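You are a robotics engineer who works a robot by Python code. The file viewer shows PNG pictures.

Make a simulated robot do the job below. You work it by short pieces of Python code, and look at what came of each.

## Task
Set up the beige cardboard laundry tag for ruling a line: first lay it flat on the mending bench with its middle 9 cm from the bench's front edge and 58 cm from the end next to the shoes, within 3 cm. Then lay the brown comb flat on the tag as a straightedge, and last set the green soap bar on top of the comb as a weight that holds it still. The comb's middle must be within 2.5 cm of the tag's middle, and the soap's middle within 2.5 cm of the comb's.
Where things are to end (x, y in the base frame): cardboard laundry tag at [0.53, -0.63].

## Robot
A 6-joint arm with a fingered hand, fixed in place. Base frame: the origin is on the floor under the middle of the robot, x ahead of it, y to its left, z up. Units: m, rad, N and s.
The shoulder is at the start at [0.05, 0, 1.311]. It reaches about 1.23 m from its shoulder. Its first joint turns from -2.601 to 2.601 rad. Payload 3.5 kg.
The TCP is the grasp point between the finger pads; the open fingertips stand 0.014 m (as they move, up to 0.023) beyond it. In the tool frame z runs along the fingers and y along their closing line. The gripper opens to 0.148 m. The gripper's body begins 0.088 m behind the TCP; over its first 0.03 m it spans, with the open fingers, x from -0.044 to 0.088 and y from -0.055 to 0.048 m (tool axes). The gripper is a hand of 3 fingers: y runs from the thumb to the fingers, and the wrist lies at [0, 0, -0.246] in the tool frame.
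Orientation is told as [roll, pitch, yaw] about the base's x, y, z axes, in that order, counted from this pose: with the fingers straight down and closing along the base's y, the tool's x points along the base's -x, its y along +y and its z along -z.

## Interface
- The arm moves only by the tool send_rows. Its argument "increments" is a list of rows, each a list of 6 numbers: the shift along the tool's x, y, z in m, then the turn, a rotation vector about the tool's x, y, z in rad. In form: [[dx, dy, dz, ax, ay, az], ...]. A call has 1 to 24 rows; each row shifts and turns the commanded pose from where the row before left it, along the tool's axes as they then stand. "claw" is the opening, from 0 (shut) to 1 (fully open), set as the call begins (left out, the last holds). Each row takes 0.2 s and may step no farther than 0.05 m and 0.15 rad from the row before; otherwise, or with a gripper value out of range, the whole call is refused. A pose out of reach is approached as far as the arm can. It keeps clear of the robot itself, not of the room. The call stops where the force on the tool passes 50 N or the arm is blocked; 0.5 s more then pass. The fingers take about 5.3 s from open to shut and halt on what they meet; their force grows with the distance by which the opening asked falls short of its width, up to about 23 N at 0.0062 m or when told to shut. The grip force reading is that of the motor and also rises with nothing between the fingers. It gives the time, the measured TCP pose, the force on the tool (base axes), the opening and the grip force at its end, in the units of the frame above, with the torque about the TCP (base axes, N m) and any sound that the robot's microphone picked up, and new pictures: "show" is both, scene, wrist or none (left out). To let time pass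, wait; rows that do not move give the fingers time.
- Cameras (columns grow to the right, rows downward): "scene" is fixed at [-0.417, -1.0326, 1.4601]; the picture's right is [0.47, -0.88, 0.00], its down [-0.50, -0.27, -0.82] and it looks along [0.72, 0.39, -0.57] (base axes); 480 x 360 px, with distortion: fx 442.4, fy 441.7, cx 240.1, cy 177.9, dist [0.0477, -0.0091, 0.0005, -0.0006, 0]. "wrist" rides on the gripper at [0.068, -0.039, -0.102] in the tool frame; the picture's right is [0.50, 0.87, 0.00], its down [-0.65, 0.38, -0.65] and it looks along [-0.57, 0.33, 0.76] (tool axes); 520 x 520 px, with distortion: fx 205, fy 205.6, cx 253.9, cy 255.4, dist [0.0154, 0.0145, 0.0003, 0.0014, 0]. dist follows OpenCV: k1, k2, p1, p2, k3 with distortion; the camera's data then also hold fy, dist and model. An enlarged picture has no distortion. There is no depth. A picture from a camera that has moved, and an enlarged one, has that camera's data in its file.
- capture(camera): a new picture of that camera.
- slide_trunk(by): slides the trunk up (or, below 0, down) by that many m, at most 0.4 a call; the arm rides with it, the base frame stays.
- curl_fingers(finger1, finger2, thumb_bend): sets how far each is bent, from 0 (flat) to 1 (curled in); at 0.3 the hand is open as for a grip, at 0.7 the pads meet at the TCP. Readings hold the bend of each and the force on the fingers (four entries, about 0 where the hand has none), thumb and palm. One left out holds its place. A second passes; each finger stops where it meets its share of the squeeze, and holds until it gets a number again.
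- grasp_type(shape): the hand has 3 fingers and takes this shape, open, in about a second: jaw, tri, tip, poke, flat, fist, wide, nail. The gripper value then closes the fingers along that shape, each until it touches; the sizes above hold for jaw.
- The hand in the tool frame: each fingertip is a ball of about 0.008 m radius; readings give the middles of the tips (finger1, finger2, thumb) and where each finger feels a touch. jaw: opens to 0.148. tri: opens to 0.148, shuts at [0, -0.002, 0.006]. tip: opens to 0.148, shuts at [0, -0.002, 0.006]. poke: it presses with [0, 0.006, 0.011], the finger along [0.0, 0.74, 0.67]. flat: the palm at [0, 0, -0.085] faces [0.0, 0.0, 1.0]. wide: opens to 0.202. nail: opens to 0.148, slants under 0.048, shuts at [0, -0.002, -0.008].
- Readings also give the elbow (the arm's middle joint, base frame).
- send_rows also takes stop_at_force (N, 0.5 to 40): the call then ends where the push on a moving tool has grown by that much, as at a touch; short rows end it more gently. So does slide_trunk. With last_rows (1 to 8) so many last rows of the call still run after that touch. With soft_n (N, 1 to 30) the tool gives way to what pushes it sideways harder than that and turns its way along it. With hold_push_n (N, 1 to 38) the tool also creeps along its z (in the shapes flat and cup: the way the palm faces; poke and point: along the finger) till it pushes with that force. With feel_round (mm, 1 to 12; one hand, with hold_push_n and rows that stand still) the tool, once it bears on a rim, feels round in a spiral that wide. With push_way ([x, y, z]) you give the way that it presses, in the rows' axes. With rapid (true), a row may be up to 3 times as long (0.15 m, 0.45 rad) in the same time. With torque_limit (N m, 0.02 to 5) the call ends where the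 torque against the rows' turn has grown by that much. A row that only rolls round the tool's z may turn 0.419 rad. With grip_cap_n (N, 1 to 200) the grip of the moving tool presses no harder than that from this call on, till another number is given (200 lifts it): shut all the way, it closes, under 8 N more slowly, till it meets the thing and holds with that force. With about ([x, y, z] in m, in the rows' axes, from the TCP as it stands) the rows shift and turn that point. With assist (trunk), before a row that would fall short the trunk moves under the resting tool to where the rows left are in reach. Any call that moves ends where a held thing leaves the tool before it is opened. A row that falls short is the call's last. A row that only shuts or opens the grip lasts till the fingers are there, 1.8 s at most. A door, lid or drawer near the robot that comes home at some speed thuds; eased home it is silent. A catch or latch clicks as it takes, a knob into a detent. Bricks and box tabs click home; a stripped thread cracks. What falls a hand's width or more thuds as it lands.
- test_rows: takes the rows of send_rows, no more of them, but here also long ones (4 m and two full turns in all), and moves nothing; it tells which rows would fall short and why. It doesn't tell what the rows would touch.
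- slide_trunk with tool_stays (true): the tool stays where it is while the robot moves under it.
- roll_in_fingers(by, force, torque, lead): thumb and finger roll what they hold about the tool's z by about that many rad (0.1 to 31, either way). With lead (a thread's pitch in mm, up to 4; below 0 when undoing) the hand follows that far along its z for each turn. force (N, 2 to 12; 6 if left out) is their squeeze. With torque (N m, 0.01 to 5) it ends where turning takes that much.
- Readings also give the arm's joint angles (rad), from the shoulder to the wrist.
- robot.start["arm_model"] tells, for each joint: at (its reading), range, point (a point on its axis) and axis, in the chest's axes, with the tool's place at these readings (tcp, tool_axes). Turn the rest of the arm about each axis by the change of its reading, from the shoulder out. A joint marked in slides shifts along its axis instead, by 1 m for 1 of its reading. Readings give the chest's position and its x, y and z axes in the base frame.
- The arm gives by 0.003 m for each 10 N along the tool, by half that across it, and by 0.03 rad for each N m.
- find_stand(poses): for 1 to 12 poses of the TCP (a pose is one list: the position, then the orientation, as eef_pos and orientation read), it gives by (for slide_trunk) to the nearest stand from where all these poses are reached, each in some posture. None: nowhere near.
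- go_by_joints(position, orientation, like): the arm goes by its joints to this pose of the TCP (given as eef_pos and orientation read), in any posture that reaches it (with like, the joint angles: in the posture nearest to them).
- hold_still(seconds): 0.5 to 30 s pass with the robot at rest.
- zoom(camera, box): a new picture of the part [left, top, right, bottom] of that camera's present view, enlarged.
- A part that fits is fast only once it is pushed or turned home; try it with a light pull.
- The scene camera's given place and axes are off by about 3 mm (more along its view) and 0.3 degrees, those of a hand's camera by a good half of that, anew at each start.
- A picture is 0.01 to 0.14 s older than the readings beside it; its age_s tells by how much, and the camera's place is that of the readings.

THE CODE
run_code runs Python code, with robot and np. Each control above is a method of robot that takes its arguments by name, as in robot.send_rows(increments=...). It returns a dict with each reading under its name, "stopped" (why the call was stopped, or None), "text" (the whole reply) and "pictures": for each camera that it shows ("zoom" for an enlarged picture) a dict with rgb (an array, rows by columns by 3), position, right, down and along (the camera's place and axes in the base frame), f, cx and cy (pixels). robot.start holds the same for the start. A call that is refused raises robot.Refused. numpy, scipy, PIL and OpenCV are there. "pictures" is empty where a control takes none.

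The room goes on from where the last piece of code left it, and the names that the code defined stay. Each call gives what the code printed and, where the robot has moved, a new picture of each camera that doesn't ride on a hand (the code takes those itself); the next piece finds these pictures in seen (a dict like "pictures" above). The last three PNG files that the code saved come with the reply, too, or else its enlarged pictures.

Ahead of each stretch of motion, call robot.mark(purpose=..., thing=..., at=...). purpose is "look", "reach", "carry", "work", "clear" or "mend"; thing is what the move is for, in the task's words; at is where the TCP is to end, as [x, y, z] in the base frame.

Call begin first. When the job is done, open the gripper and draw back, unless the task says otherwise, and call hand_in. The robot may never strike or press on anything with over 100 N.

Request:
begin()

```text
The code runs in /workdir/runs/start0.
clock: 0.0
eef_pos: [-0.1587, -0.6842, 1.0667]
orientation: [0.0, 0.0, -0.001]
contact_force: [0.4, -0.1, 1.0]
ft_torque: [-0.01, 0.0, 0.0]
grip_width: 0.1478
grip_force: 0.0
shape: jaw
bend: [0.3, 0.3, 0.3]
finger forces: [0.0, 0.0, 0.1, 0.0, 0.1, 0.0]
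fingertips: [[0.0711, 0.0409, 0.0059], [-0.0706, 0.041, 0.0063], [-0.0001, -0.0816, 0.0064]]
joint angles: [1.869, 0.0, 0.131, 0.143, 0.0, -1.571, 2.843]
elbow: [-0.1296, -0.5889, 1.3119]
trunk travel left (down, up): [-0.826, 0.144]
chest position: [0.0004, -0.0009, 1.3105]
chest axes: [[1.0, 0.0004, 0.0], [-0.0004, 1.0, 0.0001], [0.0, -0.0001, 1.0]]
at 0 s; pictures: scene
```

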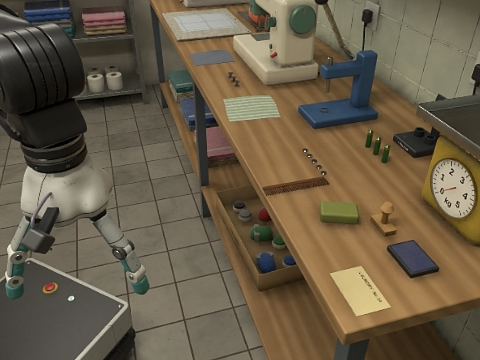

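```python
from PIL import Image
import cv2, json
s=robot.start
for k,v in s.items():
    if k not in('pictures','text'): print(k,v)
for k,p in s['pictures'].items():
    print(k,{a:b for a,b in p.items() if a!='rgb'})
z=robot.zoom(camera='scene',box=[240,140,480,360])
p=z['pictures']['zoom'];print({a:b for a,b in p.items() if a!='rgb'},p['rgb'].shape)
Image.fromarray(p['rgb']).save('a.png')
w=robot.capture(camera='wrist')
p=w['pictures']['wrist'];print({a:b for a,b in p.items() if a!='rgb'},p['rgb'].shape)
Image.fromarray(p['rgb']).save('b.png')
Image.fromarray(s['pictures']['scene']['rgb']).resize((1440,1080),Image.LANCZOS).save('c.png')
```

```text
stopped None
clock 0.0
eef_pos [-0.1587, -0.6842, 1.0667]
orientation [0.0, 0.0, -0.001]
contact_force [0.4, -0.1, 1.0]
ft_torque [-0.01, 0.0, 0.0]
grip_width 0.1478
grip_force 0.0
shape jaw
bend [0.3, 0.3, 0.3]
finger forces [0.0, 0.0, 0.1, 0.0, 0.1, 0.0]
fingertips [[0.0711, 0.0409, 0.0059], [-0.0706, 0.041, 0.0063], [-0.0001, -0.0816, 0.0064]]
joint angles [1.869, 0.0, 0.131, 0.143, 0.0, -1.571, 2.843]
elbow [-0.1296, -0.5889, 1.3119]
trunk travel left (down, up) [-0.826, 0.144]
chest position [0.0004, -0.0009, 1.3105]
chest axes [[1.0, 0.0004, 0.0], [-0.0004, 1.0, 0.0001], [0.0, -0.0001, 1.0]]
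arm_model {'at': [1.86837, 0.0, 0.1316, 0.14382, 0.0, -1.5708, 2.84349], 'range': [[-2.56563, 2.56563], [0.0, 0.0], [0.0, 0.27925], [0.0, 0.27925], [-2.86234, 2.86234], [-2.00713, 2.00713], [-3.00197, 3.00197]], 'point': [[0.0501, 0.0001, -0.1099], [0.0501, 0.0001, 0.0001], [-0.0823, -0.4316, 0.0001], [-0.1304, -0.5882, 0.0001], [-0.1304, -0.5882, 0.0001], [-0.1597, -0.6838, 0.0001], [-0.1597, -0.6838, -0.0649]], 'axis': [[0.0, -0.0001, -1.0], [0.0, 0.0, 0.0], [-0.2932, -0.9561, 0.0001], [-0.2932, -0.9561, 0.0001], [-0.2932, -0.9561, 0.0001], [-0.956, 0.2932, 0.0001], [-0.0001, 0.0, -1.0]], 'slides': [False, False, True, True, False, False, False], 'tcp': [-0.1597, -0.6838, -0.2456], 'tool_axes': [[-1.0, -0.0005, 0.0001], [-0.0005, 1.0, 0.0], [-0.0001, 0.0, -1.0]]}
scene {'position': array([-0.417 , -1.0326,  1.4601]), 'right': array([ 0.4703, -0.8825,  0.    ]), 'down': array([-0.5039, -0.2685, -0.821 ]), 'along': array([ 0.7245,  0.3861, -0.5709]), 'f': 442.4, 'cx': 240.1, 'cy': 177.9, 'fy': 441.7, 'dist': array([ 0.0477, -0.0091,  0.0005, -0.0006,  0.    ]), 'model': 'radial', 'age_s': 0.029}
wrist {'position': array([-0.2256, -0.7227,  1.1683]), 'right': array([-5.010e-01,  8.654e-01,  8.000e-04]), 'down': array([0.6543, 0.3783, 0.6548]), 'along': array([ 0.5663,  0.3286, -0.7558]), 'f': 205.0, 'cx': 253.9, 'cy': 255.4, 'fy': 205.6, 'dist': array([0.0154, 0.0145, 0.0003, 0.0014, 0.    ]), 'model': 'radial', 'age_s': 0.026}
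{'position': array([-0.417 , -1.0326,  1.4601]), 'right': array([ 0.4703, -0.8825,  0.    ]), 'down': array([-0.5039, -0.2685, -0.821 ]), 'along': array([ 0.7245,  0.3861, -0.5709]), 'f': 724.6, 'cx': 82.3, 'cy': 62.1, 'age_s': 0.029} (358, 480, 3)
{'position': array([-0.2256, -0.7227,  1.1683]), 'right': array([-5.010e-01,  8.654e-01,  8.000e-04]), 'down': array([0.6543, 0.3783, 0.6548]), 'along': array([ 0.5663,  0.3286, -0.7558]), 'f': 205.0, 'cx': 253.9, 'cy': 255.4, 'fy': 205.6, 'dist': array([0.0154, 0.0145, 0.0003, 0.0014, 0.    ]), 'model': 'radial', 'age_s': 0.026} (520, 520, 3)
at 0 s; pictures: a.png, b.png, c.png
```

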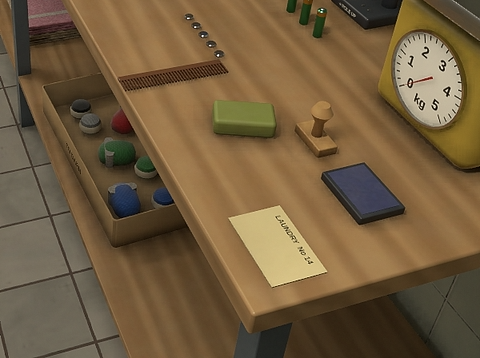

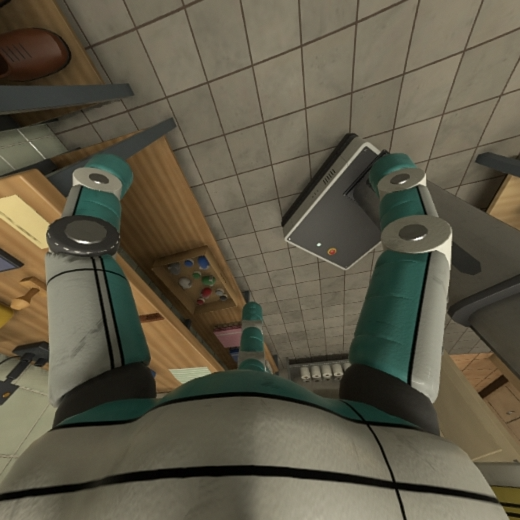

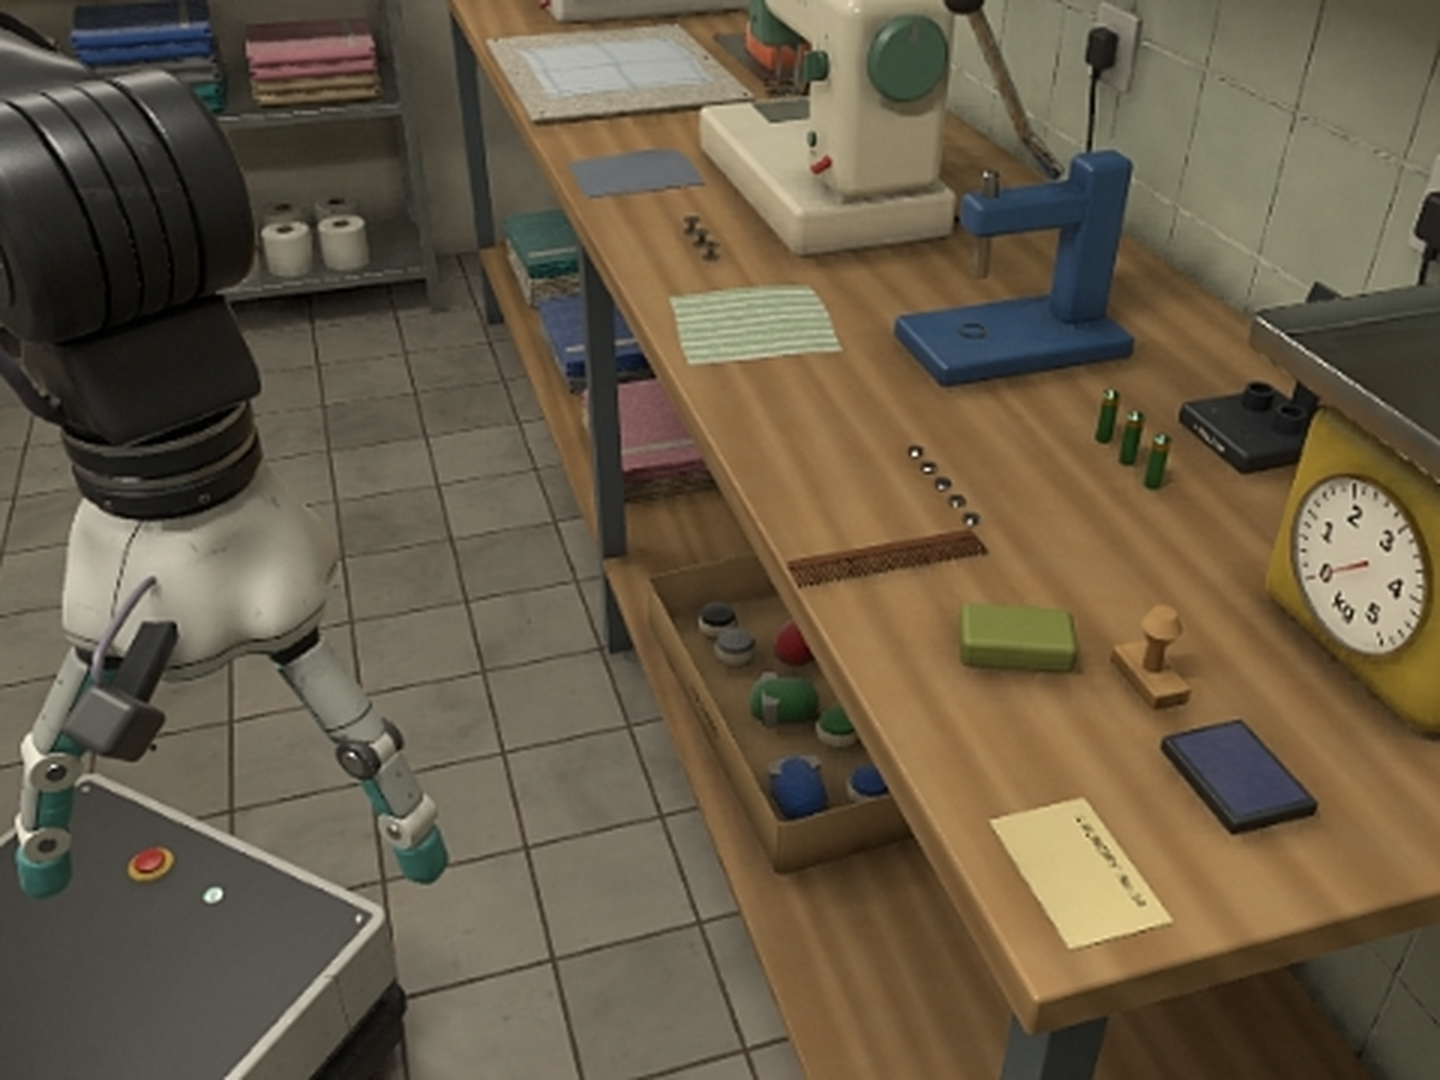

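```python
def zm(cam,box,name=None,up=2):
    p=robot.zoom(camera=cam,box=box)['pictures']['zoom']
    if name:
        im=Image.fromarray(p['rgb']); im.resize((im.width*up,im.height*up),Image.LANCZOS).save(name)
    return p
def ray(p,u,v):
    fx=p['f'];fy=p.get('fy',fx)
    if 'dist' in p:
        K=np.array([[fx,0,p['cx']],[0,fy,p['cy']],[0,0,1]])
        x,y=cv2.undistortPoints(np.array([[[u,v]]],float),K,np.array(p['dist'],float))[0,0]
    else: x=(u-p['cx'])/fx;y=(v-p['cy'])/fy
    d=x*np.array(p['right'])+y*np.array(p['down'])+np.array(p['along'])
    return np.array(p['position']),d/np.linalg.norm(d)
def onz(p,u,v,z):
    o,d=ray(p,u,v);return o+d*(z-o[2])/d[2]
def proj(p,X):
    q=np.array(X)-p['position'];c=np.array([q@p['right'],q@p['down'],q@p['along']])
    fx=p['f'];fy=p.get('fy',fx)
    K=np.array([[fx,0,p['cx']],[0,fy,p['cy']],[0,0,1]])
    return cv2.projectPoints(c[None],np.zeros(3),np.zeros(3),K,np.array(p.get('dist',np.zeros(5)),float))[0][0,0]
def tri(*rs):
    A=np.zeros((3,3));b=np.zeros(3)
    for o,d in rs:
        M=np.eye(3)-np.outer(d,d);A+=M;b+=M@o
    X=np.linalg.solve(A,b)
    return X,[np.linalg.norm(np.cross(X-o,d)) for o,d in rs]
S0=s['pictures']['scene'];W0=w['pictures']['wrist']
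zt=zm('scene',[315,255,405,345],'a.png')
zw=zm('wrist',[0,160,100,260],'b.png')
zc=zm('scene',[255,140,345,230],'c.png')
for p in(zt,zw,zc):print(p['rgb'].shape,p['f'],p['cx'],p['cy'])
```

```text
(358, 480, 3) 1774.9 -237.6 -307.5
(520, 520, 3) 1087.1 1305.7 495.9
(358, 480, 3) 1760.6 2.1 150.9
at 0 s; pictures: a.png, b.png, c.png
```

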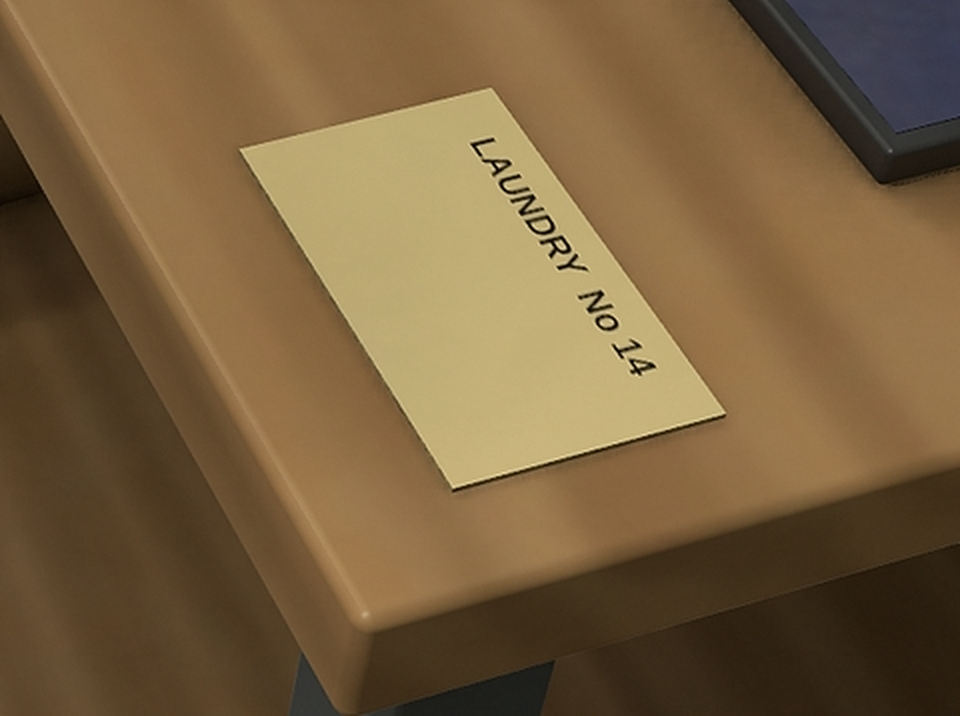

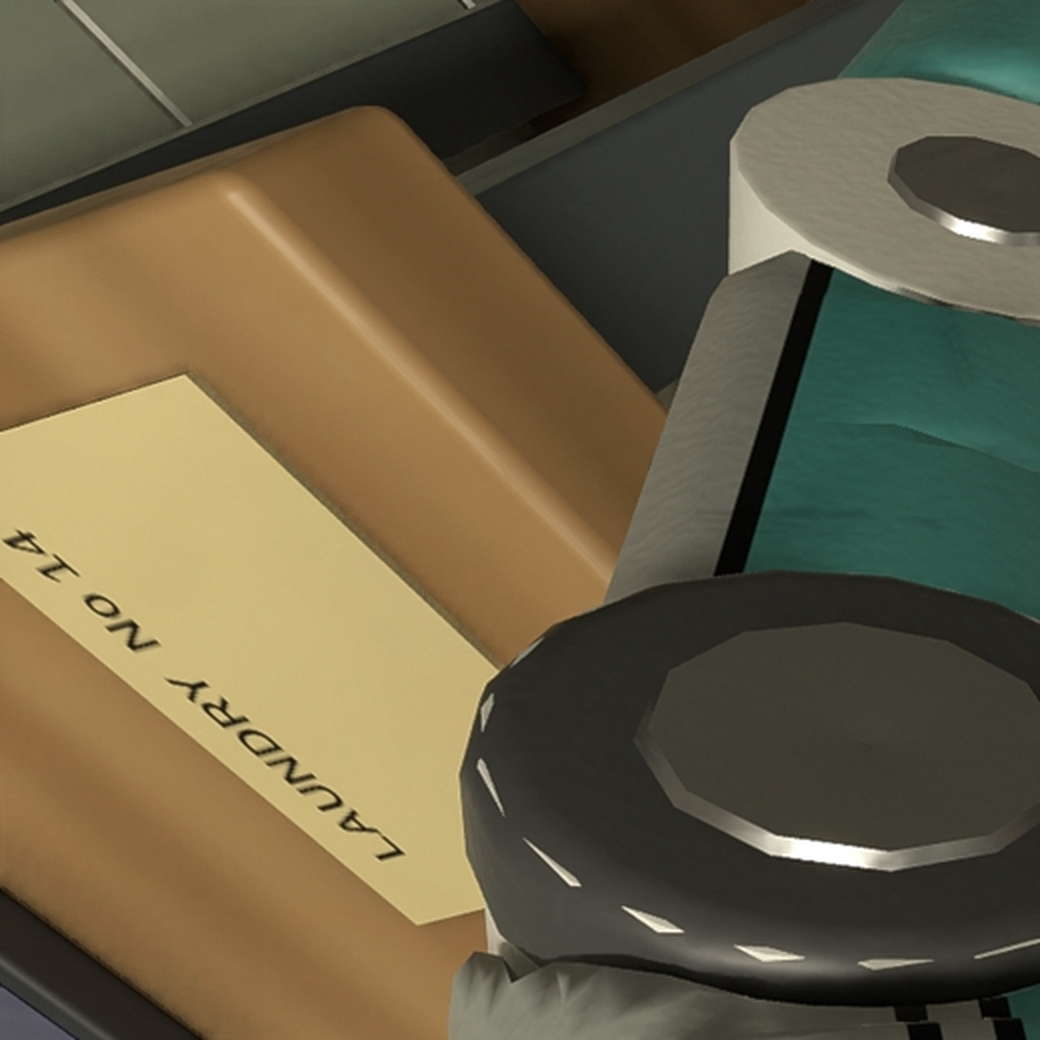

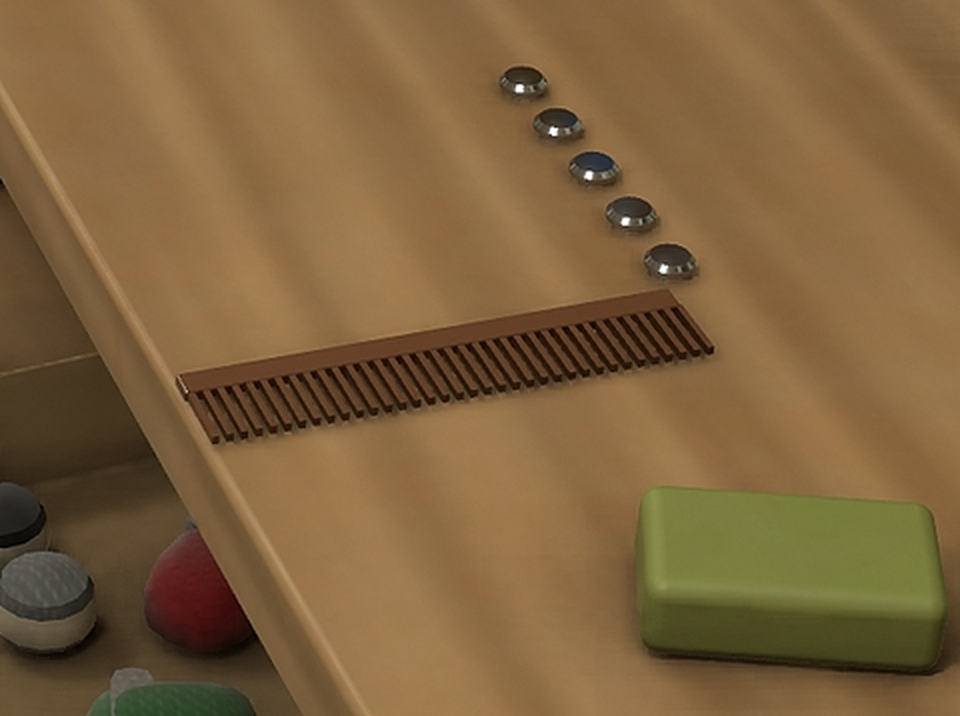

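```python
def r2(p,u,v,up=2): return ray(p,(u+.5)/up-.5,(v+.5)/up-.5)
def z2(p,u,v,z,up=2): return onz(p,(u+.5)/up-.5,(v+.5)/up-.5,z)
np.set_printoptions(precision=4,suppress=True)
print(tri(r2(zt,453,488),r2(zw,186,375)))
print(tri(r2(zt,491,88),r2(zw,419,924)))
print(tri(r2(zt,366,618),r2(zw,232,194)))
print(tri(r2(zt,472,142),r2(zw,376,844)))
for H in (0.84,0.85,0.86):
    print(H)
    T=np.array([z2(zt,*q,H) for q in[(239,149),(491,88),(726,413),(453,488)]]);print(T,T.mean(0),[np.linalg.norm(T[i]-T[i-1]) for i in range(4)])
    print('corner',z2(zt,366,625,H),z2(zt,5,12,H),z2(zt,955,468,H),z2(zc,0,90,H),z2(zc,360,710,H))
    C=np.array([z2(zc,*q,H+.004) for q in[(178,375),(668,289),(714,349),(214,439)]]);print(C,C.mean(0),[np.linalg.norm(C[i]-C[i-1]) for i in range(4)])
    print('studs',[z2(zc,*q,H+.003) for q in[(524,82),(670,260)]])
```

```text
(array([ 0.098 , -0.9789,  0.844 ]), [np.float64(0.0002860364121508395), np.float64(0.0002860364121507552)])
(array([ 0.2141, -0.9549,  0.8441]), [np.float64(0.0008044942075029749), np.float64(0.000804494207503226)])
(array([ 0.0618, -0.9718,  0.8403]), [np.float64(0.00018527951032375707), np.float64(0.00018527951032369912)])
(array([ 0.1888, -0.9565,  0.8497]), [np.float64(0.001360136391304628), np.float64(0.0013601363913046)])
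0.84
[[ 0.1726 -0.9074  0.84  ]
 [ 0.2195 -0.9541  0.84  ]
 [ 0.1488 -1.025   0.84  ]
 [ 0.1018 -0.9785  0.84  ]] [ 0.1606 -0.9662  0.84  ] [np.float64(0.10033595205276445), np.float64(0.06615378909976441), np.float64(0.10015009105967751), np.float64(0.06616708659728991)]
corner [ 0.0602 -0.9723  0.84  ] [ 0.1887 -0.8425  0.84  ] [ 0.157  -1.0713  0.84  ] [ 0.48   -0.5528  0.84  ] [ 0.2475 -0.7849  0.84  ]
[[ 0.3557 -0.6793  0.844 ]
 [ 0.4673 -0.7929  0.844 ]
 [ 0.4435 -0.8158  0.844 ]
 [ 0.3321 -0.7022  0.844 ]] [ 0.3996 -0.7475  0.844 ] [np.float64(0.032905769627117575), np.float64(0.15932686484935468), np.float64(0.03300681914504325), np.float64(0.15903342505595658)]
studs [array([ 0.5634, -0.7086,  0.843 ]), array([ 0.4843, -0.7878,  0.843 ])]
0.85
[[ 0.1631 -0.9094  0.85  ]
 [ 0.2092 -0.9553  0.85  ]
 [ 0.1397 -1.0251  0.85  ]
 [ 0.0934 -0.9794  0.85  ]] [ 0.1513 -0.9673  0.85  ] [np.float64(0.09871789122301501), np.float64(0.0650869645698536), np.float64(0.0985350275044497), np.float64(0.06510004762620013)]
corner [ 0.0525 -0.9733  0.85  ] [ 0.1789 -0.8455  0.85  ] [ 0.1478 -1.0706  0.85  ] [ 0.4656 -0.5605  0.85  ] [ 0.2368 -0.7889  0.85  ]
[[ 0.3431 -0.685   0.854 ]
 [ 0.453  -0.7968  0.854 ]
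 [ 0.4295 -0.8193  0.854 ]
 [ 0.3199 -0.7076  0.854 ]] [ 0.3864 -0.7522  0.854 ] [np.float64(0.0323716717594481), np.float64(0.15674080958479772), np.float64(0.03247108112937951), np.float64(0.15645213265121777)]
studs [array([ 0.5475, -0.7139,  0.853 ]), array([ 0.4697, -0.7917,  0.853 ])]
0.86
[[ 0.1536 -0.9114  0.86  ]
 [ 0.1989 -0.9566  0.86  ]
 [ 0.1305 -1.0253  0.86  ]
 [ 0.085  -0.9802  0.86  ]] [ 0.142  -0.9684  0.86  ] [np.float64(0.0970998303932655), np.float64(0.06402014003994293), np.float64(0.09691996394922182), np.float64(0.06403300865511002)]
corner [ 0.0448 -0.9743  0.86  ] [ 0.1691 -0.8486  0.86  ] [ 0.1385 -1.07    0.86  ] [ 0.4511 -0.5682  0.86  ] [ 0.226  -0.7929  0.86  ]
[[ 0.3306 -0.6907  0.864 ]
 [ 0.4386 -0.8007  0.864 ]
 [ 0.4155 -0.8228  0.864 ]
 [ 0.3078 -0.713   0.864 ]] [ 0.3731 -0.7568  0.864 ] [np.float64(0.03183757389177863), np.float64(0.15415475432024076), np.float64(0.0319353431137157), np.float64(0.15387084024647904)]
studs [array([ 0.5316, -0.7191,  0.863 ]), array([ 0.4551, -0.7957,  0.863 ])]
at 0 s; pictures: none, as the robot has not moved
```

```python
from scipy.spatial.transform import Rotation as Ro, Slerp
H=0.843
a=np.radians(45.0)
U=np.array([np.cos(a),np.sin(a),0]);V=np.array([np.sin(a),-np.cos(a),0]);EZ=np.array([0,0,1.])
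O=np.array([0.057,-0.9725,0])
def B(u,v,h=0): return O+u*U+v*V+(H+h)*EZ
def uv(X): X=np.array(X)-O; return np.stack([X@U,X@V,X[...,2]-H],-1)
R0=np.diag([-1.,1,-1])
def Rof(o): return Ro.from_euler('xyz',o).as_matrix()@R0
def ori(R): return Ro.from_matrix(R@R0).as_euler('xyz')
def Rt(deg):
    t=np.radians(deg);z=np.cos(t)*V-np.sin(t)*EZ;y=-np.sin(t)*V-np.cos(t)*EZ
    return np.stack([np.cross(y,z),y,z],1)
def pose(r): return np.array(r['eef_pos']),Rof(r['orientation'])
def rows_of(p,R,poses):
    out=[]
    for q,Q in poses:
        out.append([*map(float,R.T@(q-p)),*map(float,Ro.from_matrix(R.T@Q).as_rotvec())]);p,R=q,Q
    return out
TH=np.array([0,-0.0816,0.0064])
p,R=pose(s)
P1=(B(.074,.07,.04)-Rt(55)@TH,Rt(55))
P2=(B(.074,-.012,0),Rt(0))
P3=(B(.58,-.012,0.04),Rt(0))
P4=(B(.58,-.03,0.0),Rt(0))
print(robot.test_rows(increments=rows_of(p,R,[P1,P2,P3,P4]))['text'])
print(robot.test_rows(increments=[[0,0,.02,0,0,0]]*10)['text'])
for P in (P1,P2,P3,P4):
    print(robot.find_stand(poses=[[*map(float,P[0]),*map(float,ori(P[1]))]])['text'])
zm('scene',[0,130,170,310],'a.png')
zm('scene',[305,185,385,245],'b.png')
print(uv(p), ray(W0,30,55),uv(onz(W0,30,55,0.3)),uv(onz(W0,130,92,0.0)),uv(onz(W0,175,122,0.0)))
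```

```text
would fall short: row 1, 2, 3, 4 (row 1: the arm can't take that pose from this posture; short by 0.421 m and 0.977 rad; no clear posture reaches the last pose from here; with assist the robot looks for a place from which the rows are in reach)
fingertips at the last pose, as now bent (base frame): [[0.399, -0.594, 0.801], [0.499, -0.494, 0.801], [0.449, -0.544, 0.924]]
would fall short: row 1, 2, 3, 4, 5, 6, 7, 8, 9, 10 (row 1: the arm can't take that pose from this posture; short by 0.02 m and 0.0 rad; the last pose is in reach with the trunk moved by -0.2 m; with assist the robot looks for a place from which the rows are in reach)
fingertips at the last pose, as now bent (base frame): [[-0.231, -0.643, 0.86], [-0.089, -0.643, 0.86], [-0.16, -0.766, 0.86]]
by: None
by: None
by: None
by: None
[ 0.0513 -0.3564  0.2237] (array([-0.2256, -0.7227,  1.1683]), array([ 0.2856, -0.5296, -0.7987])) [-0.2107  0.2502 -0.543 ] [-0.1021  0.1665 -0.843 ] [ 0.0425  0.032  -0.843 ]
at 0 s; pictures: scene, a.png, b.png
```

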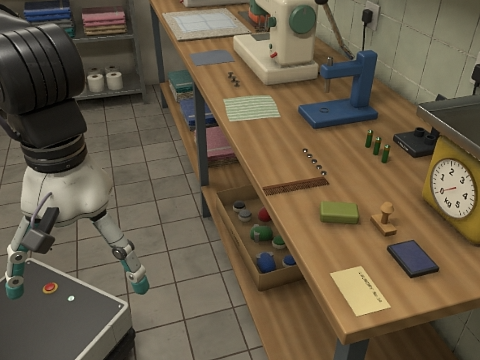

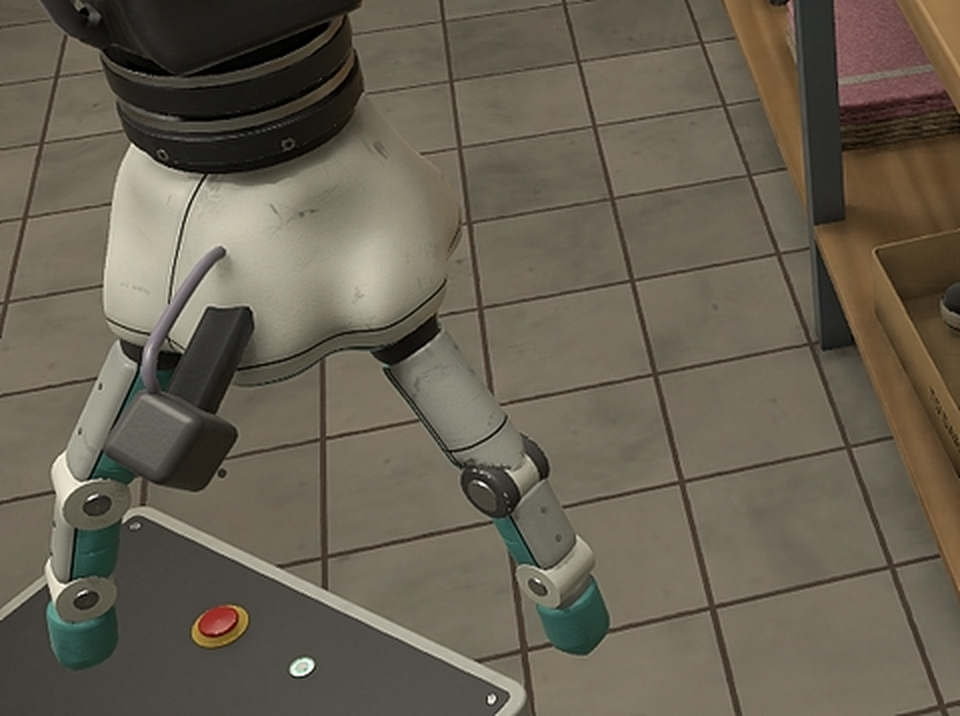

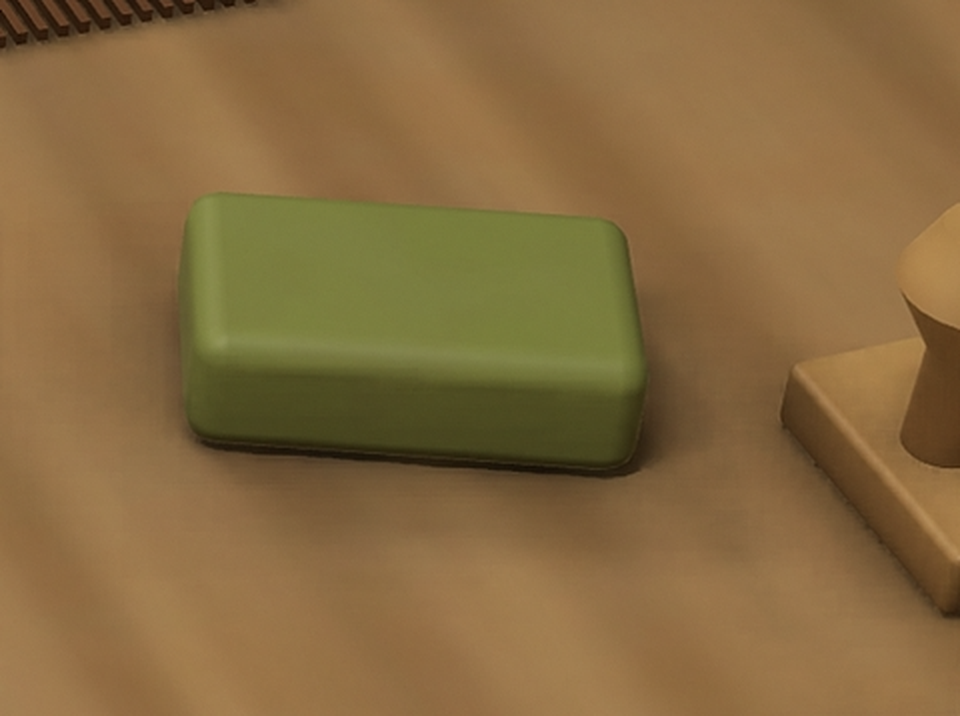

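```python
for inc in ([[0,0,.002,0,0,0]],[[0,0,.005,0,0,0]],[[0,0,.01,0,0,0]],[[0,0,-.005,0,0,0]],[[0,0,-.02,0,0,0]],[[-.05,0,0,0,0,0]],[[0,0,0,0,0,.5]],[[0,0,0,.3,0,0]],[[0,0,0,.1,0,0]]):
    r=robot.test_rows(increments=inc);print(inc,r['text'].split('\n')[0])
print(r.keys())
# constant wrist height tilts
def W2T(wc,R): return wc+R[:,2]*0.2456
wc=p-R[:,2]*.2456
for th in (90,55,20,0):
    w1=B(.074,-.2,0);w1[2]=wc[2]
    P=(W2T(w1,Rt(th)),Rt(th))
    print(th,robot.test_rows(increments=rows_of(p,R,[P]))['text'].split('\n')[0], robot.find_stand(poses=[[*map(float,P[0]),*map(float,ori(P[1]))]])['text'])
for dz in (0,.02,.03,.05,.1,.123,.15,.2):
    print(dz,robot.find_stand(poses=[[*map(float,p-dz*EZ),0,0,0]])['text'], robot.test_rows(increments=[[0,0,dz,0,0,0]])['text'].split('\n')[0])
print([x for x in dir(robot) if not x.startswith('_')])
```

```text
[[0, 0, 0.002, 0, 0, 0]] every row is in reach
[[0, 0, 0.005, 0, 0, 0]] would fall short: row 1 (row 1: the arm can't take that pose from this posture; short by 0.005 m and 0.0 rad; no clear posture reaches the last pose from here; with assist the robot looks for a place from which the rows are in reach)
[[0, 0, 0.01, 0, 0, 0]] would fall short: row 1 (row 1: the arm can't take that pose from this posture; short by 0.01 m and 0.0 rad; no clear posture reaches the last pose from here; with assist the robot looks for a place from which the rows are in reach)
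[[0, 0, -0.005, 0, 0, 0]] would fall short: row 1 (row 1: the arm can't take that pose from this posture; short by 0.005 m and 0.0 rad; no clear posture reaches the last pose from here; with assist the robot looks for a place from which the rows are in reach)
[[0, 0, -0.02, 0, 0, 0]] would fall short: row 1 (row 1: the arm can't take that pose from this posture; short by 0.02 m and 0.0 rad; no clear posture reaches the last pose from here; with assist the robot looks for a place from which the rows are in reach)
[[-0.05, 0, 0, 0, 0, 0]] every row is in reach
[[0, 0, 0, 0, 0, 0.5]] would fall short: row 1 (row 1: joint 6 at its end (1 is at the shoulder); short by 0.002 m and 0.332 rad; another posture of the arm reaches the last pose; with assist the robot looks for a place from which the rows are in reach)
[[0, 0, 0, 0.3, 0, 0]] would fall short: row 1 (row 1: the arm can't take that pose from this posture; short by 0.002 m and 0.157 rad; no clear posture reaches the last pose from here; it does with the tool turned by [0.262, 0.0, 0.0] rad about the base axes; with assist the robot looks for a place from which the rows are in reach)
[[0, 0, 0, 0.1, 0, 0]] every row is in reach
dict_keys(['stopped', 'text', 'every row is in reach', 'fingertips at the last pose, as now bent (base frame)', 'pictures'])
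90 every row is in reach by: 0.0
55 would fall short: row 1 (row 1: the arm can't take that pose from this posture; short by 0.291 m and 0.942 rad; another posture of the arm reaches the last pose; with assist the robot looks for a place from which the rows are in reach) by: 0.0
20 would fall short: row 1 (row 1: the arm can't take that pose from this posture; short by 0.418 m and 1.414 rad; another posture of the arm reaches the last pose; with assist the robot looks for a place from which the rows are in reach) by: 0.0
0 would fall short: row 1 (row 1: the arm can't take that pose from this posture; short by 0.47 m and 1.71 rad; another posture of the arm reaches the last pose; with assist the robot looks for a place from which the rows are in reach) by: 0.0
0 by: 0.0 every row is in reach
0.02 by: None would fall short: row 1 (row 1: the arm can't take that pose from this posture; short by 0.02 m and 0.0 rad; no clear posture reaches the last pose from here; with assist the robot looks for a place from which the rows are in reach)
0.03 by: None would fall short: row 1 (row 1: the arm can't take that pose from this posture; short by 0.03 m and 0.0 rad; no clear posture reaches the last pose from here; with assist the robot looks for a place from which the rows are in reach)
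0.05 by: None would fall short: row 1 (row 1: the arm can't take that pose from this posture; short by 0.049 m and 0.0 rad; the last pose is in reach with the trunk moved by -0.05 m; with assist the robot looks for a place from which the rows are in reach)
0.1 by: -0.1 would fall short: row 1 (row 1: the arm can't take that pose from this posture; short by 0.099 m and 0.0 rad; the last pose is in reach with the trunk moved by -0.1 m; with assist the robot looks for a place from which the rows are in reach)
0.123 by: None would fall short: row 1 (row 1: the arm can't take that pose from this posture; short by 0.122 m and 0.0 rad; no clear posture reaches the last pose from here; with assist the robot looks for a place from which the rows are in reach)
0.15 by: None would fall short: row 1 (row 1: the arm can't take that pose from this posture; short by 0.149 m and 0.0 rad; the last pose is in reach with the trunk moved by -0.15 m; with assist the robot looks for a place from which the rows are in reach)
0.2 by: -0.2 would fall short: row 1 (row 1: the arm can't take that pose from this posture; short by 0.199 m and 0.0 rad; the last pose is in reach with the trunk moved by -0.2 m; with assist the robot looks for a place from which the rows are in reach)
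['Refused', 'start']
at 0 s; pictures: scene
```

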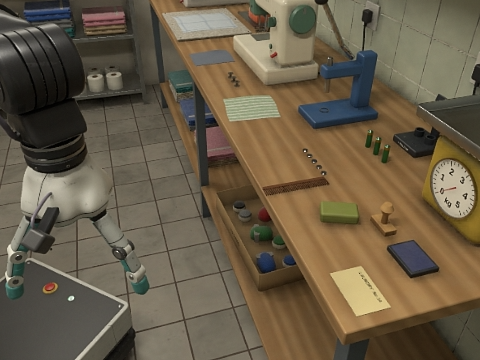

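```python
L=0.2457
SH=np.array([0.0505,-0.0008,0])
def ik(p,R):
    wc=p-R[:,2]*L;d=wc-SH;d[2]=0;rad=np.linalg.norm(d);e=d/rad;l=np.cross(EZ,e)
    q1=-np.arctan2(e[1],e[0]);z=R[:,2]
    q6=-np.arccos(np.clip(z@e,-1,1));q5=np.arctan2(z@l,-z[2])
    fw=e-z*(z@e);fw/=np.linalg.norm(fw);th=-R[:,1]
    q7=np.arctan2(np.cross(-fw,th)@z,-fw@th)
    return np.array([q1,rad,q5,q6,q7,wc[2]])
print(ik(p,R))
def ease(n):
    t=np.arange(1,n+1)/n;return .5-.5*np.cos(np.pi*t)
def flat_path(p,R,p1,R1,n=None,step=.04,rstep=.12):
    """TCP goes straight in xy to p1, hand turns to R1, wrist height stays"""
    wz=(p-R[:,2]*L)[2];rv=Ro.from_matrix(R.T@R1).as_rotvec()
    def mk(n):
        out=[]
        for t in ease(n):
            Q=R@Ro.from_rotvec(rv*t).as_matrix();q=p+(p1-p)*t;q[2]=wz+Q[2,2]*L;out.append((q,Q))
        return out
    if n: return mk(n)
    for n in range(2,60):
        o=mk(n);rw=np.array(rows_of(p,R,o))
        if np.linalg.norm(rw[:,:3],axis=1).max()<=step and np.linalg.norm(rw[:,3:],axis=1).max()<=rstep: return o
def tips(r):
    p,R=pose(r);return uv(np.array(r['fingertips'])@R.T+p)
def rep(r):
    global last
    last=r;p,R=pose(r)
    print('t',r['clock'],'stop',r['stopped'],'| tcp',uv(p),'tilt %.1f'%np.degrees(np.arcsin(-R[2,2])),'F',r['contact_force'],'w',r['grip_width'],'gf',r['grip_force'],'ff',r['finger forces'],'chest',r['chest position'][2],'q',r['joint angles'])
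    print('   tips',tips(r).round(4).tolist(),'tool',r['fingertips'])
T=np.array([z2(zt,*q,H+.001) for q in[(239,149),(491,88),(726,413),(453,488)]]);print(uv(T),uv(T.mean(0)))
for th in (55,30,10,0): print(th,ik(B(.074,-.012,0),Rt(th)),ik(B(.58,-.012,0),Rt(th)))
print(ik(B(.58,.09,0)-Rt(65)@TH,Rt(65)))
tc=uv(T.mean(0))
P1=(B(tc[0],tc[1]+.008,.009)-Rt(55)@TH,Rt(55))
path=flat_path(p,R,*P1)
for q in path: print(uv(q[0]),ik(*q))
print(robot.test_rows(increments=rows_of(p,R,path))['text'],ik(*P1))
```

```text
[ 1.8679  0.7147  0.     -1.5708  2.8455  1.3124]
[[0.1245 0.0336 0.001 ]
 [0.1247 0.0993 0.001 ]
 [0.0251 0.0995 0.001 ]
 [0.0248 0.0338 0.001 ]] [0.0748 0.0665 0.001 ]
55 [ 1.6315  0.8127  0.4829 -1.1808  2.1983  1.0443] [ 0.9734  0.5484  0.1301 -0.9722  2.9134  1.0443]
30 [ 1.7017  0.767   0.9417 -1.0155  1.9371  0.9658] [ 1.0015  0.478   0.3556 -0.5626  2.7279  0.9658]
10 [ 1.7326  0.7496  1.3569 -0.9581  1.6951  0.8857] [ 1.0154  0.4496  0.9125 -0.2878  2.2089  0.8857]
0 [ 1.7367  0.7474  1.5708 -0.9513  1.5708  0.843 ] [ 1.0173  0.4459  1.5708 -0.2319  1.5708  0.843 ]
[ 0.9543  0.6099  0.0782 -1.1411  2.9556  1.037 ]
[ 0.0516 -0.3524  0.2237] [ 1.8643  0.715   0.0044 -1.5655  2.8407  1.3124]
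[ 0.0523 -0.3408  0.2238] [ 1.854   0.7161  0.0173 -1.5499  2.8263  1.3124]
[ 0.0536 -0.322   0.2241] [ 1.8376  0.7182  0.0383 -1.5249  2.8021  1.3124]
[ 0.0552 -0.2968  0.225 ] [ 1.8164  0.7217  0.0669 -1.4917  2.7683  1.3124]
[ 0.0572 -0.2663  0.2267] [ 1.7917  0.7268  0.1022 -1.4523  2.7249  1.3124]
[ 0.0594 -0.2319  0.2294] [ 1.7652  0.734   0.1433 -1.4089  2.6725  1.3124]
[ 0.0618 -0.195   0.2332] [ 1.7382  0.7433  0.1891 -1.3642  2.6124  1.3124]
[ 0.0643 -0.1573  0.238 ] [ 1.7122  0.7544  0.2381 -1.3209  2.5465  1.3124]
[ 0.0667 -0.1205  0.2436] [ 1.6882  0.7671  0.2884 -1.2813  2.4776  1.3124]
[ 0.0689 -0.0861  0.2496] [ 1.667   0.7805  0.3376 -1.2472  2.4093  1.3124]
[ 0.0709 -0.0556  0.2554] [ 1.6491  0.7937  0.3832 -1.2196  2.3456  1.3124]
[ 0.0725 -0.0304  0.2606] [ 1.6349  0.8054  0.4222 -1.1988  2.2908  1.3124]
[ 0.0738 -0.0116  0.2647] [ 1.6246  0.8148  0.4521 -1.1846  2.2486  1.3124]
[0.0745 0.0001 0.2672] [ 1.6184  0.8208  0.4709 -1.1764  2.222   1.3124]
[0.0748 0.004  0.2681] [ 1.6163  0.8229  0.4773 -1.1737  2.2129  1.3124]
every row is in reach
fingertips at the last pose, as now bent (base frame): [[0.041, -0.951, 1.082], [0.141, -0.85, 1.082], [0.162, -0.972, 1.152]] [ 1.6163  0.8229  0.4773 -1.1737  2.2129  1.0117]
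at 0 s; pictures: scene
```

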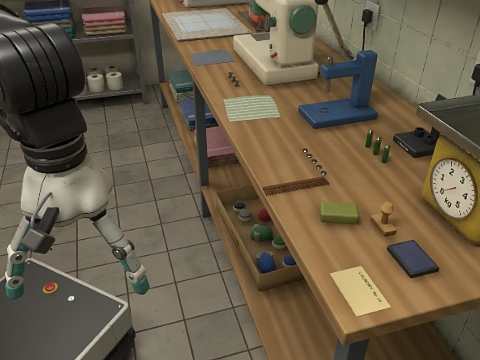

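```python
def sv(p,name,up=2):
    im=Image.fromarray(p['rgb']); im.resize((im.width*up,im.height*up),Image.LANCZOS).save(name)
def fl(x): return [float(v) for v in x]
robot.mark(purpose='reach',thing='cardboard laundry tag',at=fl(P1[0]))
r=robot.send_rows(increments=rows_of(p,R,path),show='wrist');rep(r)
W1=robot.capture(camera='wrist')['pictures']['wrist'];sv(W1,'a.png')
c=proj(W1,T.mean(0));print(c)
zw1=zm('wrist',[int(c[0]-60),int(c[1]-60),int(c[0]+60),int(c[1]+60)],'b.png')
print([proj(zw1,t)*2+.5 for t in T])
```

```text
t 3.4 stop None | tcp [0.0746 0.0047 0.2661] tilt 55.3 F [-0.6, 0.6, 0.8] w 0.1478 gf 0.1 ff [0.0, 0.0, 0.0, 0.1, 0.0, 0.0] chest 1.3104 q [1.614, 0.0, 0.187, 0.197, 0.475, -1.175, 2.215]
   tips [[0.0035, -0.0255, 0.2379], [0.1452, -0.0253, 0.2376], [0.0746, 0.0755, 0.3073]] tool [[0.0711, 0.0409, 0.0059], [-0.0706, 0.041, 0.0063], [-0.0001, -0.0816, 0.0064]]
[304.9601 175.745 ]
[array([496.4202, 829.1014]), array([267.3436, 631.5191]), array([568.2795, 176.0031]), array([849.066 , 392.0494])]
at 3 s; pictures: scene, a.png, b.png
```

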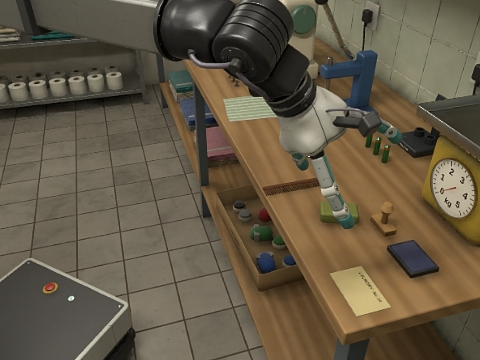

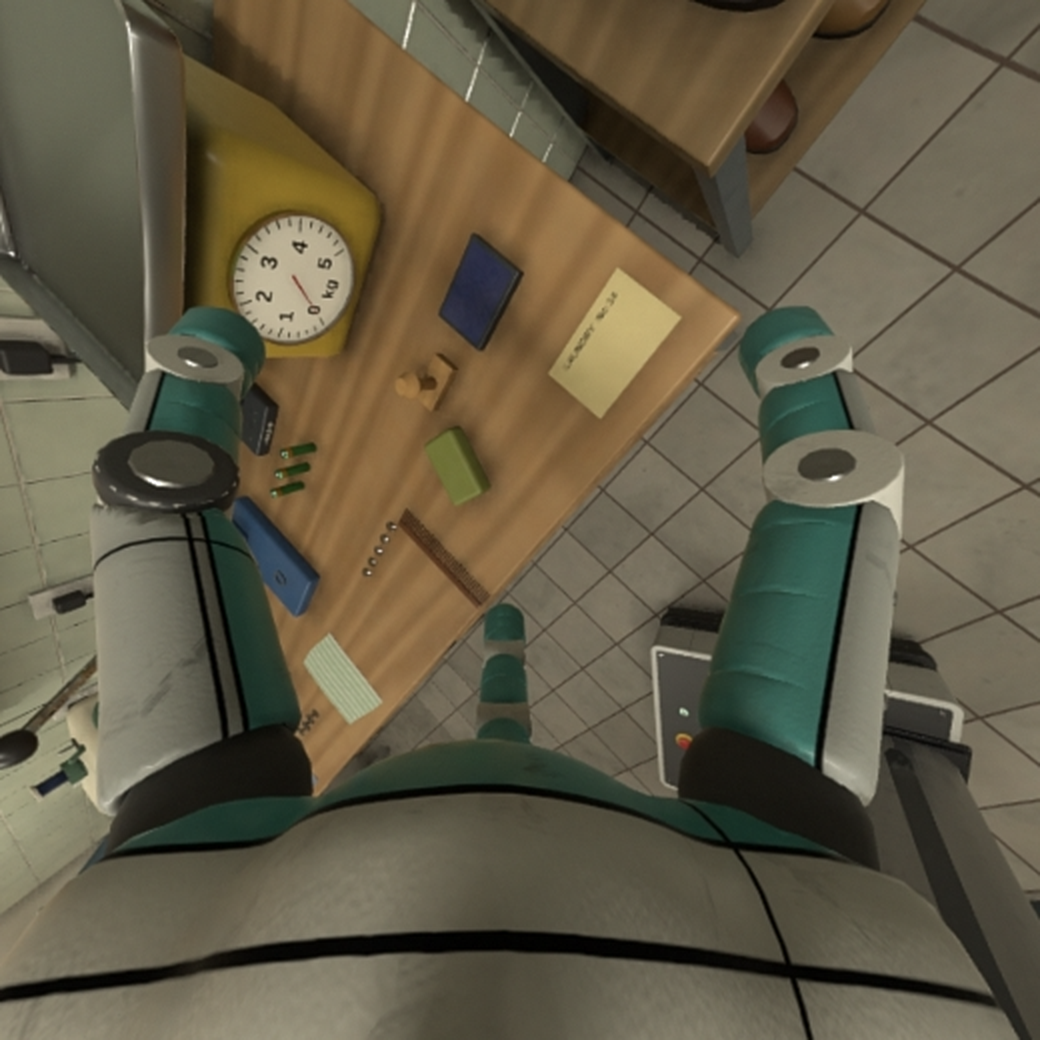

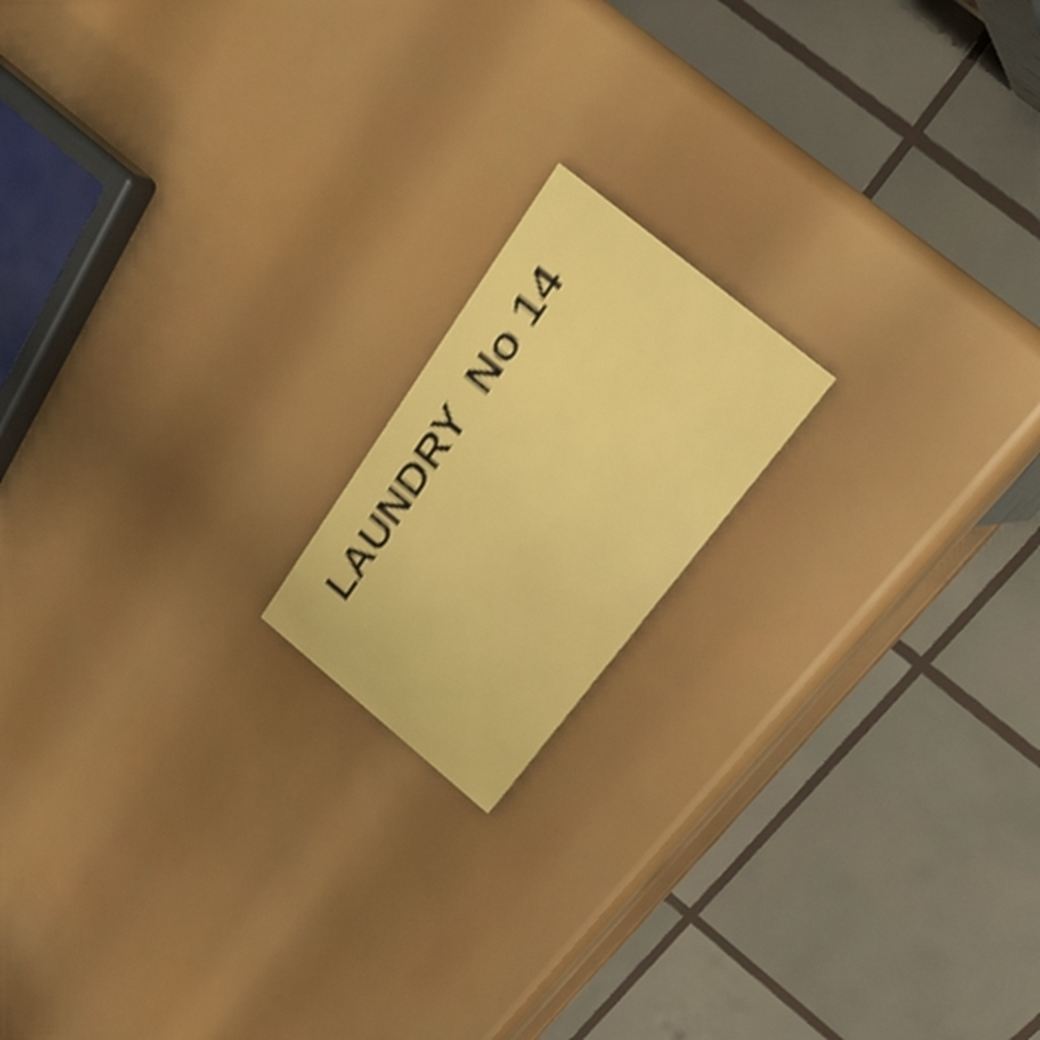

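```python
for a_,b_ in zip([(239,149),(491,88),(726,413),(453,488)],[(488,813),(261,617),(559,163),(836,378)]):
    X,e=tri(r2(zt,*a_),r2(zw1,*b_));print(uv(X),e[0],uv(z2(zw1,*b_,H+.001)))
print('cam',uv(zw1['position']))
for q in[(1038,458),(985,517),(512,1038)]: print('edge',uv(z2(zw1,*q,H-.005)))
for q in[(610,3),(1038,330)]: print('end',uv(z2(zw1,*q,H-.005)))
zw2=zm('wrist',[170,205,275,310],'a.png')
zs=zm('scene',[305,185,385,245])
```

```text
[ 0.1248  0.0359 -0.0008] 0.0018183031411599475 [0.1231 0.0371 0.001 ]
[0.124  0.1008 0.001 ] 0.001645895845364021 [0.1232 0.1023 0.001 ]
[0.0251 0.1012 0.0006] 0.0013930083072587773 [0.0245 0.1024 0.001 ]
[ 0.0252  0.0361 -0.0007] 0.001562886381080436 [0.0244 0.0372 0.001 ]
cam [ 0.0083 -0.0221  0.3714]
edge [ 0.0156  0.0015 -0.005 ]
edge [ 0.0274  0.0015 -0.005 ]
edge [ 0.1589  0.0026 -0.005 ]
end [ 0.0007  0.1129 -0.005 ]
end [ 0.0011  0.016  -0.005 ]
at 3 s; pictures: a.png
```

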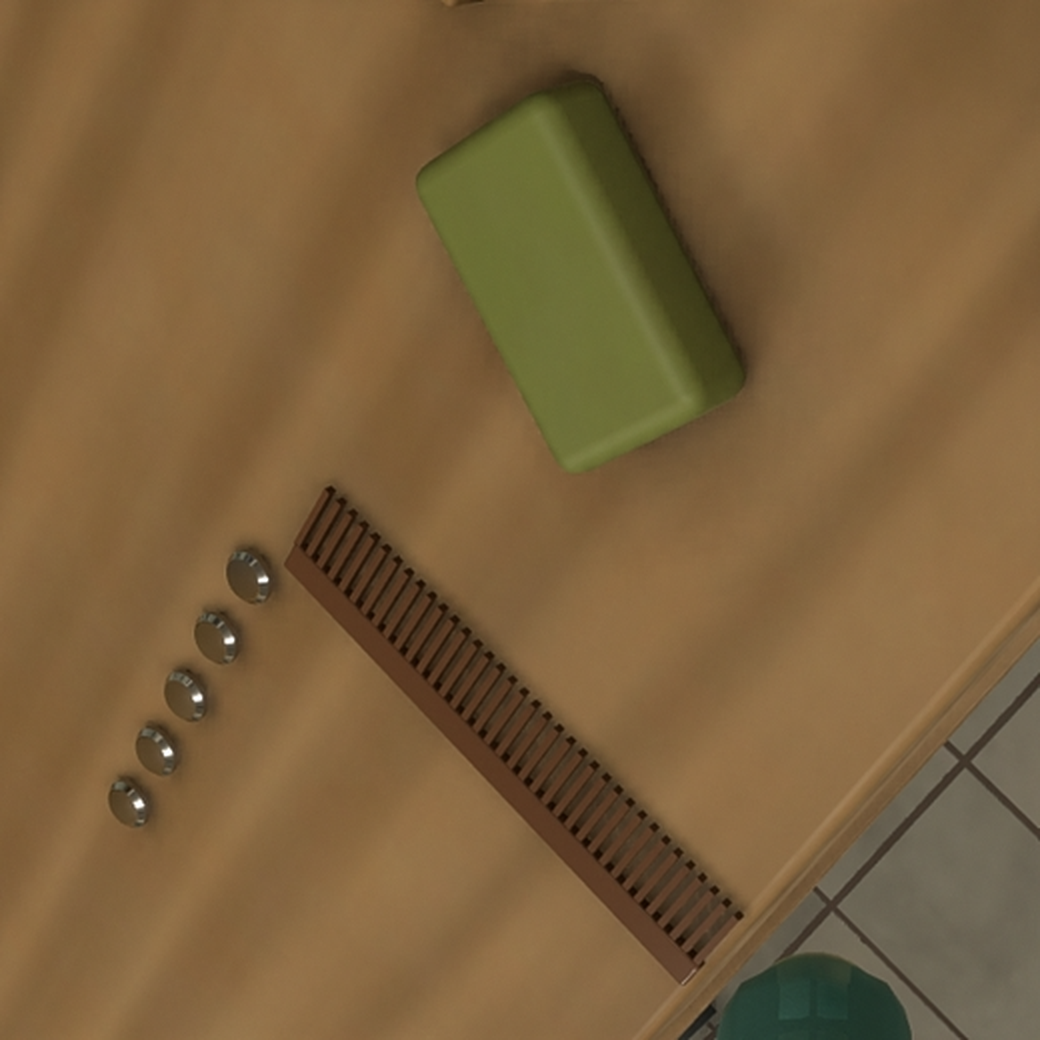

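```python
for a_,b_ in zip([(178,375),(668,289),(714,349),(214,439)],[(682,983),(284,565),(327,488),(740,916)]):
    X,e=tri(r2(zc,*a_),r2(zw2,*b_));print(uv(X),e[0],uv(z2(zw2,*b_,H+.004)))
r=robot.slide_trunk(by=-0.283);rep(r)
W2=robot.capture(camera='wrist')['pictures']['wrist'];sv(W2,'a.png')
print([proj(W2,t)*2+.5 for t in T])
z_=zm('scene',[290,235,410,345],'b.png')
```

```text
[ 0.4215  0.0064 -0.0042] 0.002480278850515114 [0.409  0.0064 0.004 ]
[0.4102 0.1616 0.004 ] 0.0024214913296207287 [0.4074 0.1624 0.004 ]
[0.3768 0.1606 0.0049] 0.0023439480792414326 [0.3753 0.1622 0.004 ]
[ 0.3891  0.0064 -0.0048] 0.0025257041989252705 [0.377  0.0066 0.004 ]
t 7.2 stop None | tcp [ 0.0733  0.0035 -0.015 ] tilt 55.3 F [0.8, -1.0, -0.3] w 0.1478 gf 0.0 ff [0.0, 0.0, 0.0, 0.1, 0.0, 0.1] chest 1.0301 q [1.614, 0.0, 0.187, 0.197, 0.471, -1.176, 2.217]
   tips [[0.0023, -0.0269, -0.0432], [0.144, -0.0266, -0.0434], [0.0733, 0.0742, 0.0261]] tool [[0.0711, 0.0409, 0.0059], [-0.0706, 0.041, 0.0063], [-0.0001, -0.0816, 0.0064]]
[array([363.5439, 538.3626]), array([250.4856, 419.785 ]), array([302.8274,  92.684 ]), array([496.9785, 259.0332])]
at 7 s; pictures: scene, a.png, b.png
```

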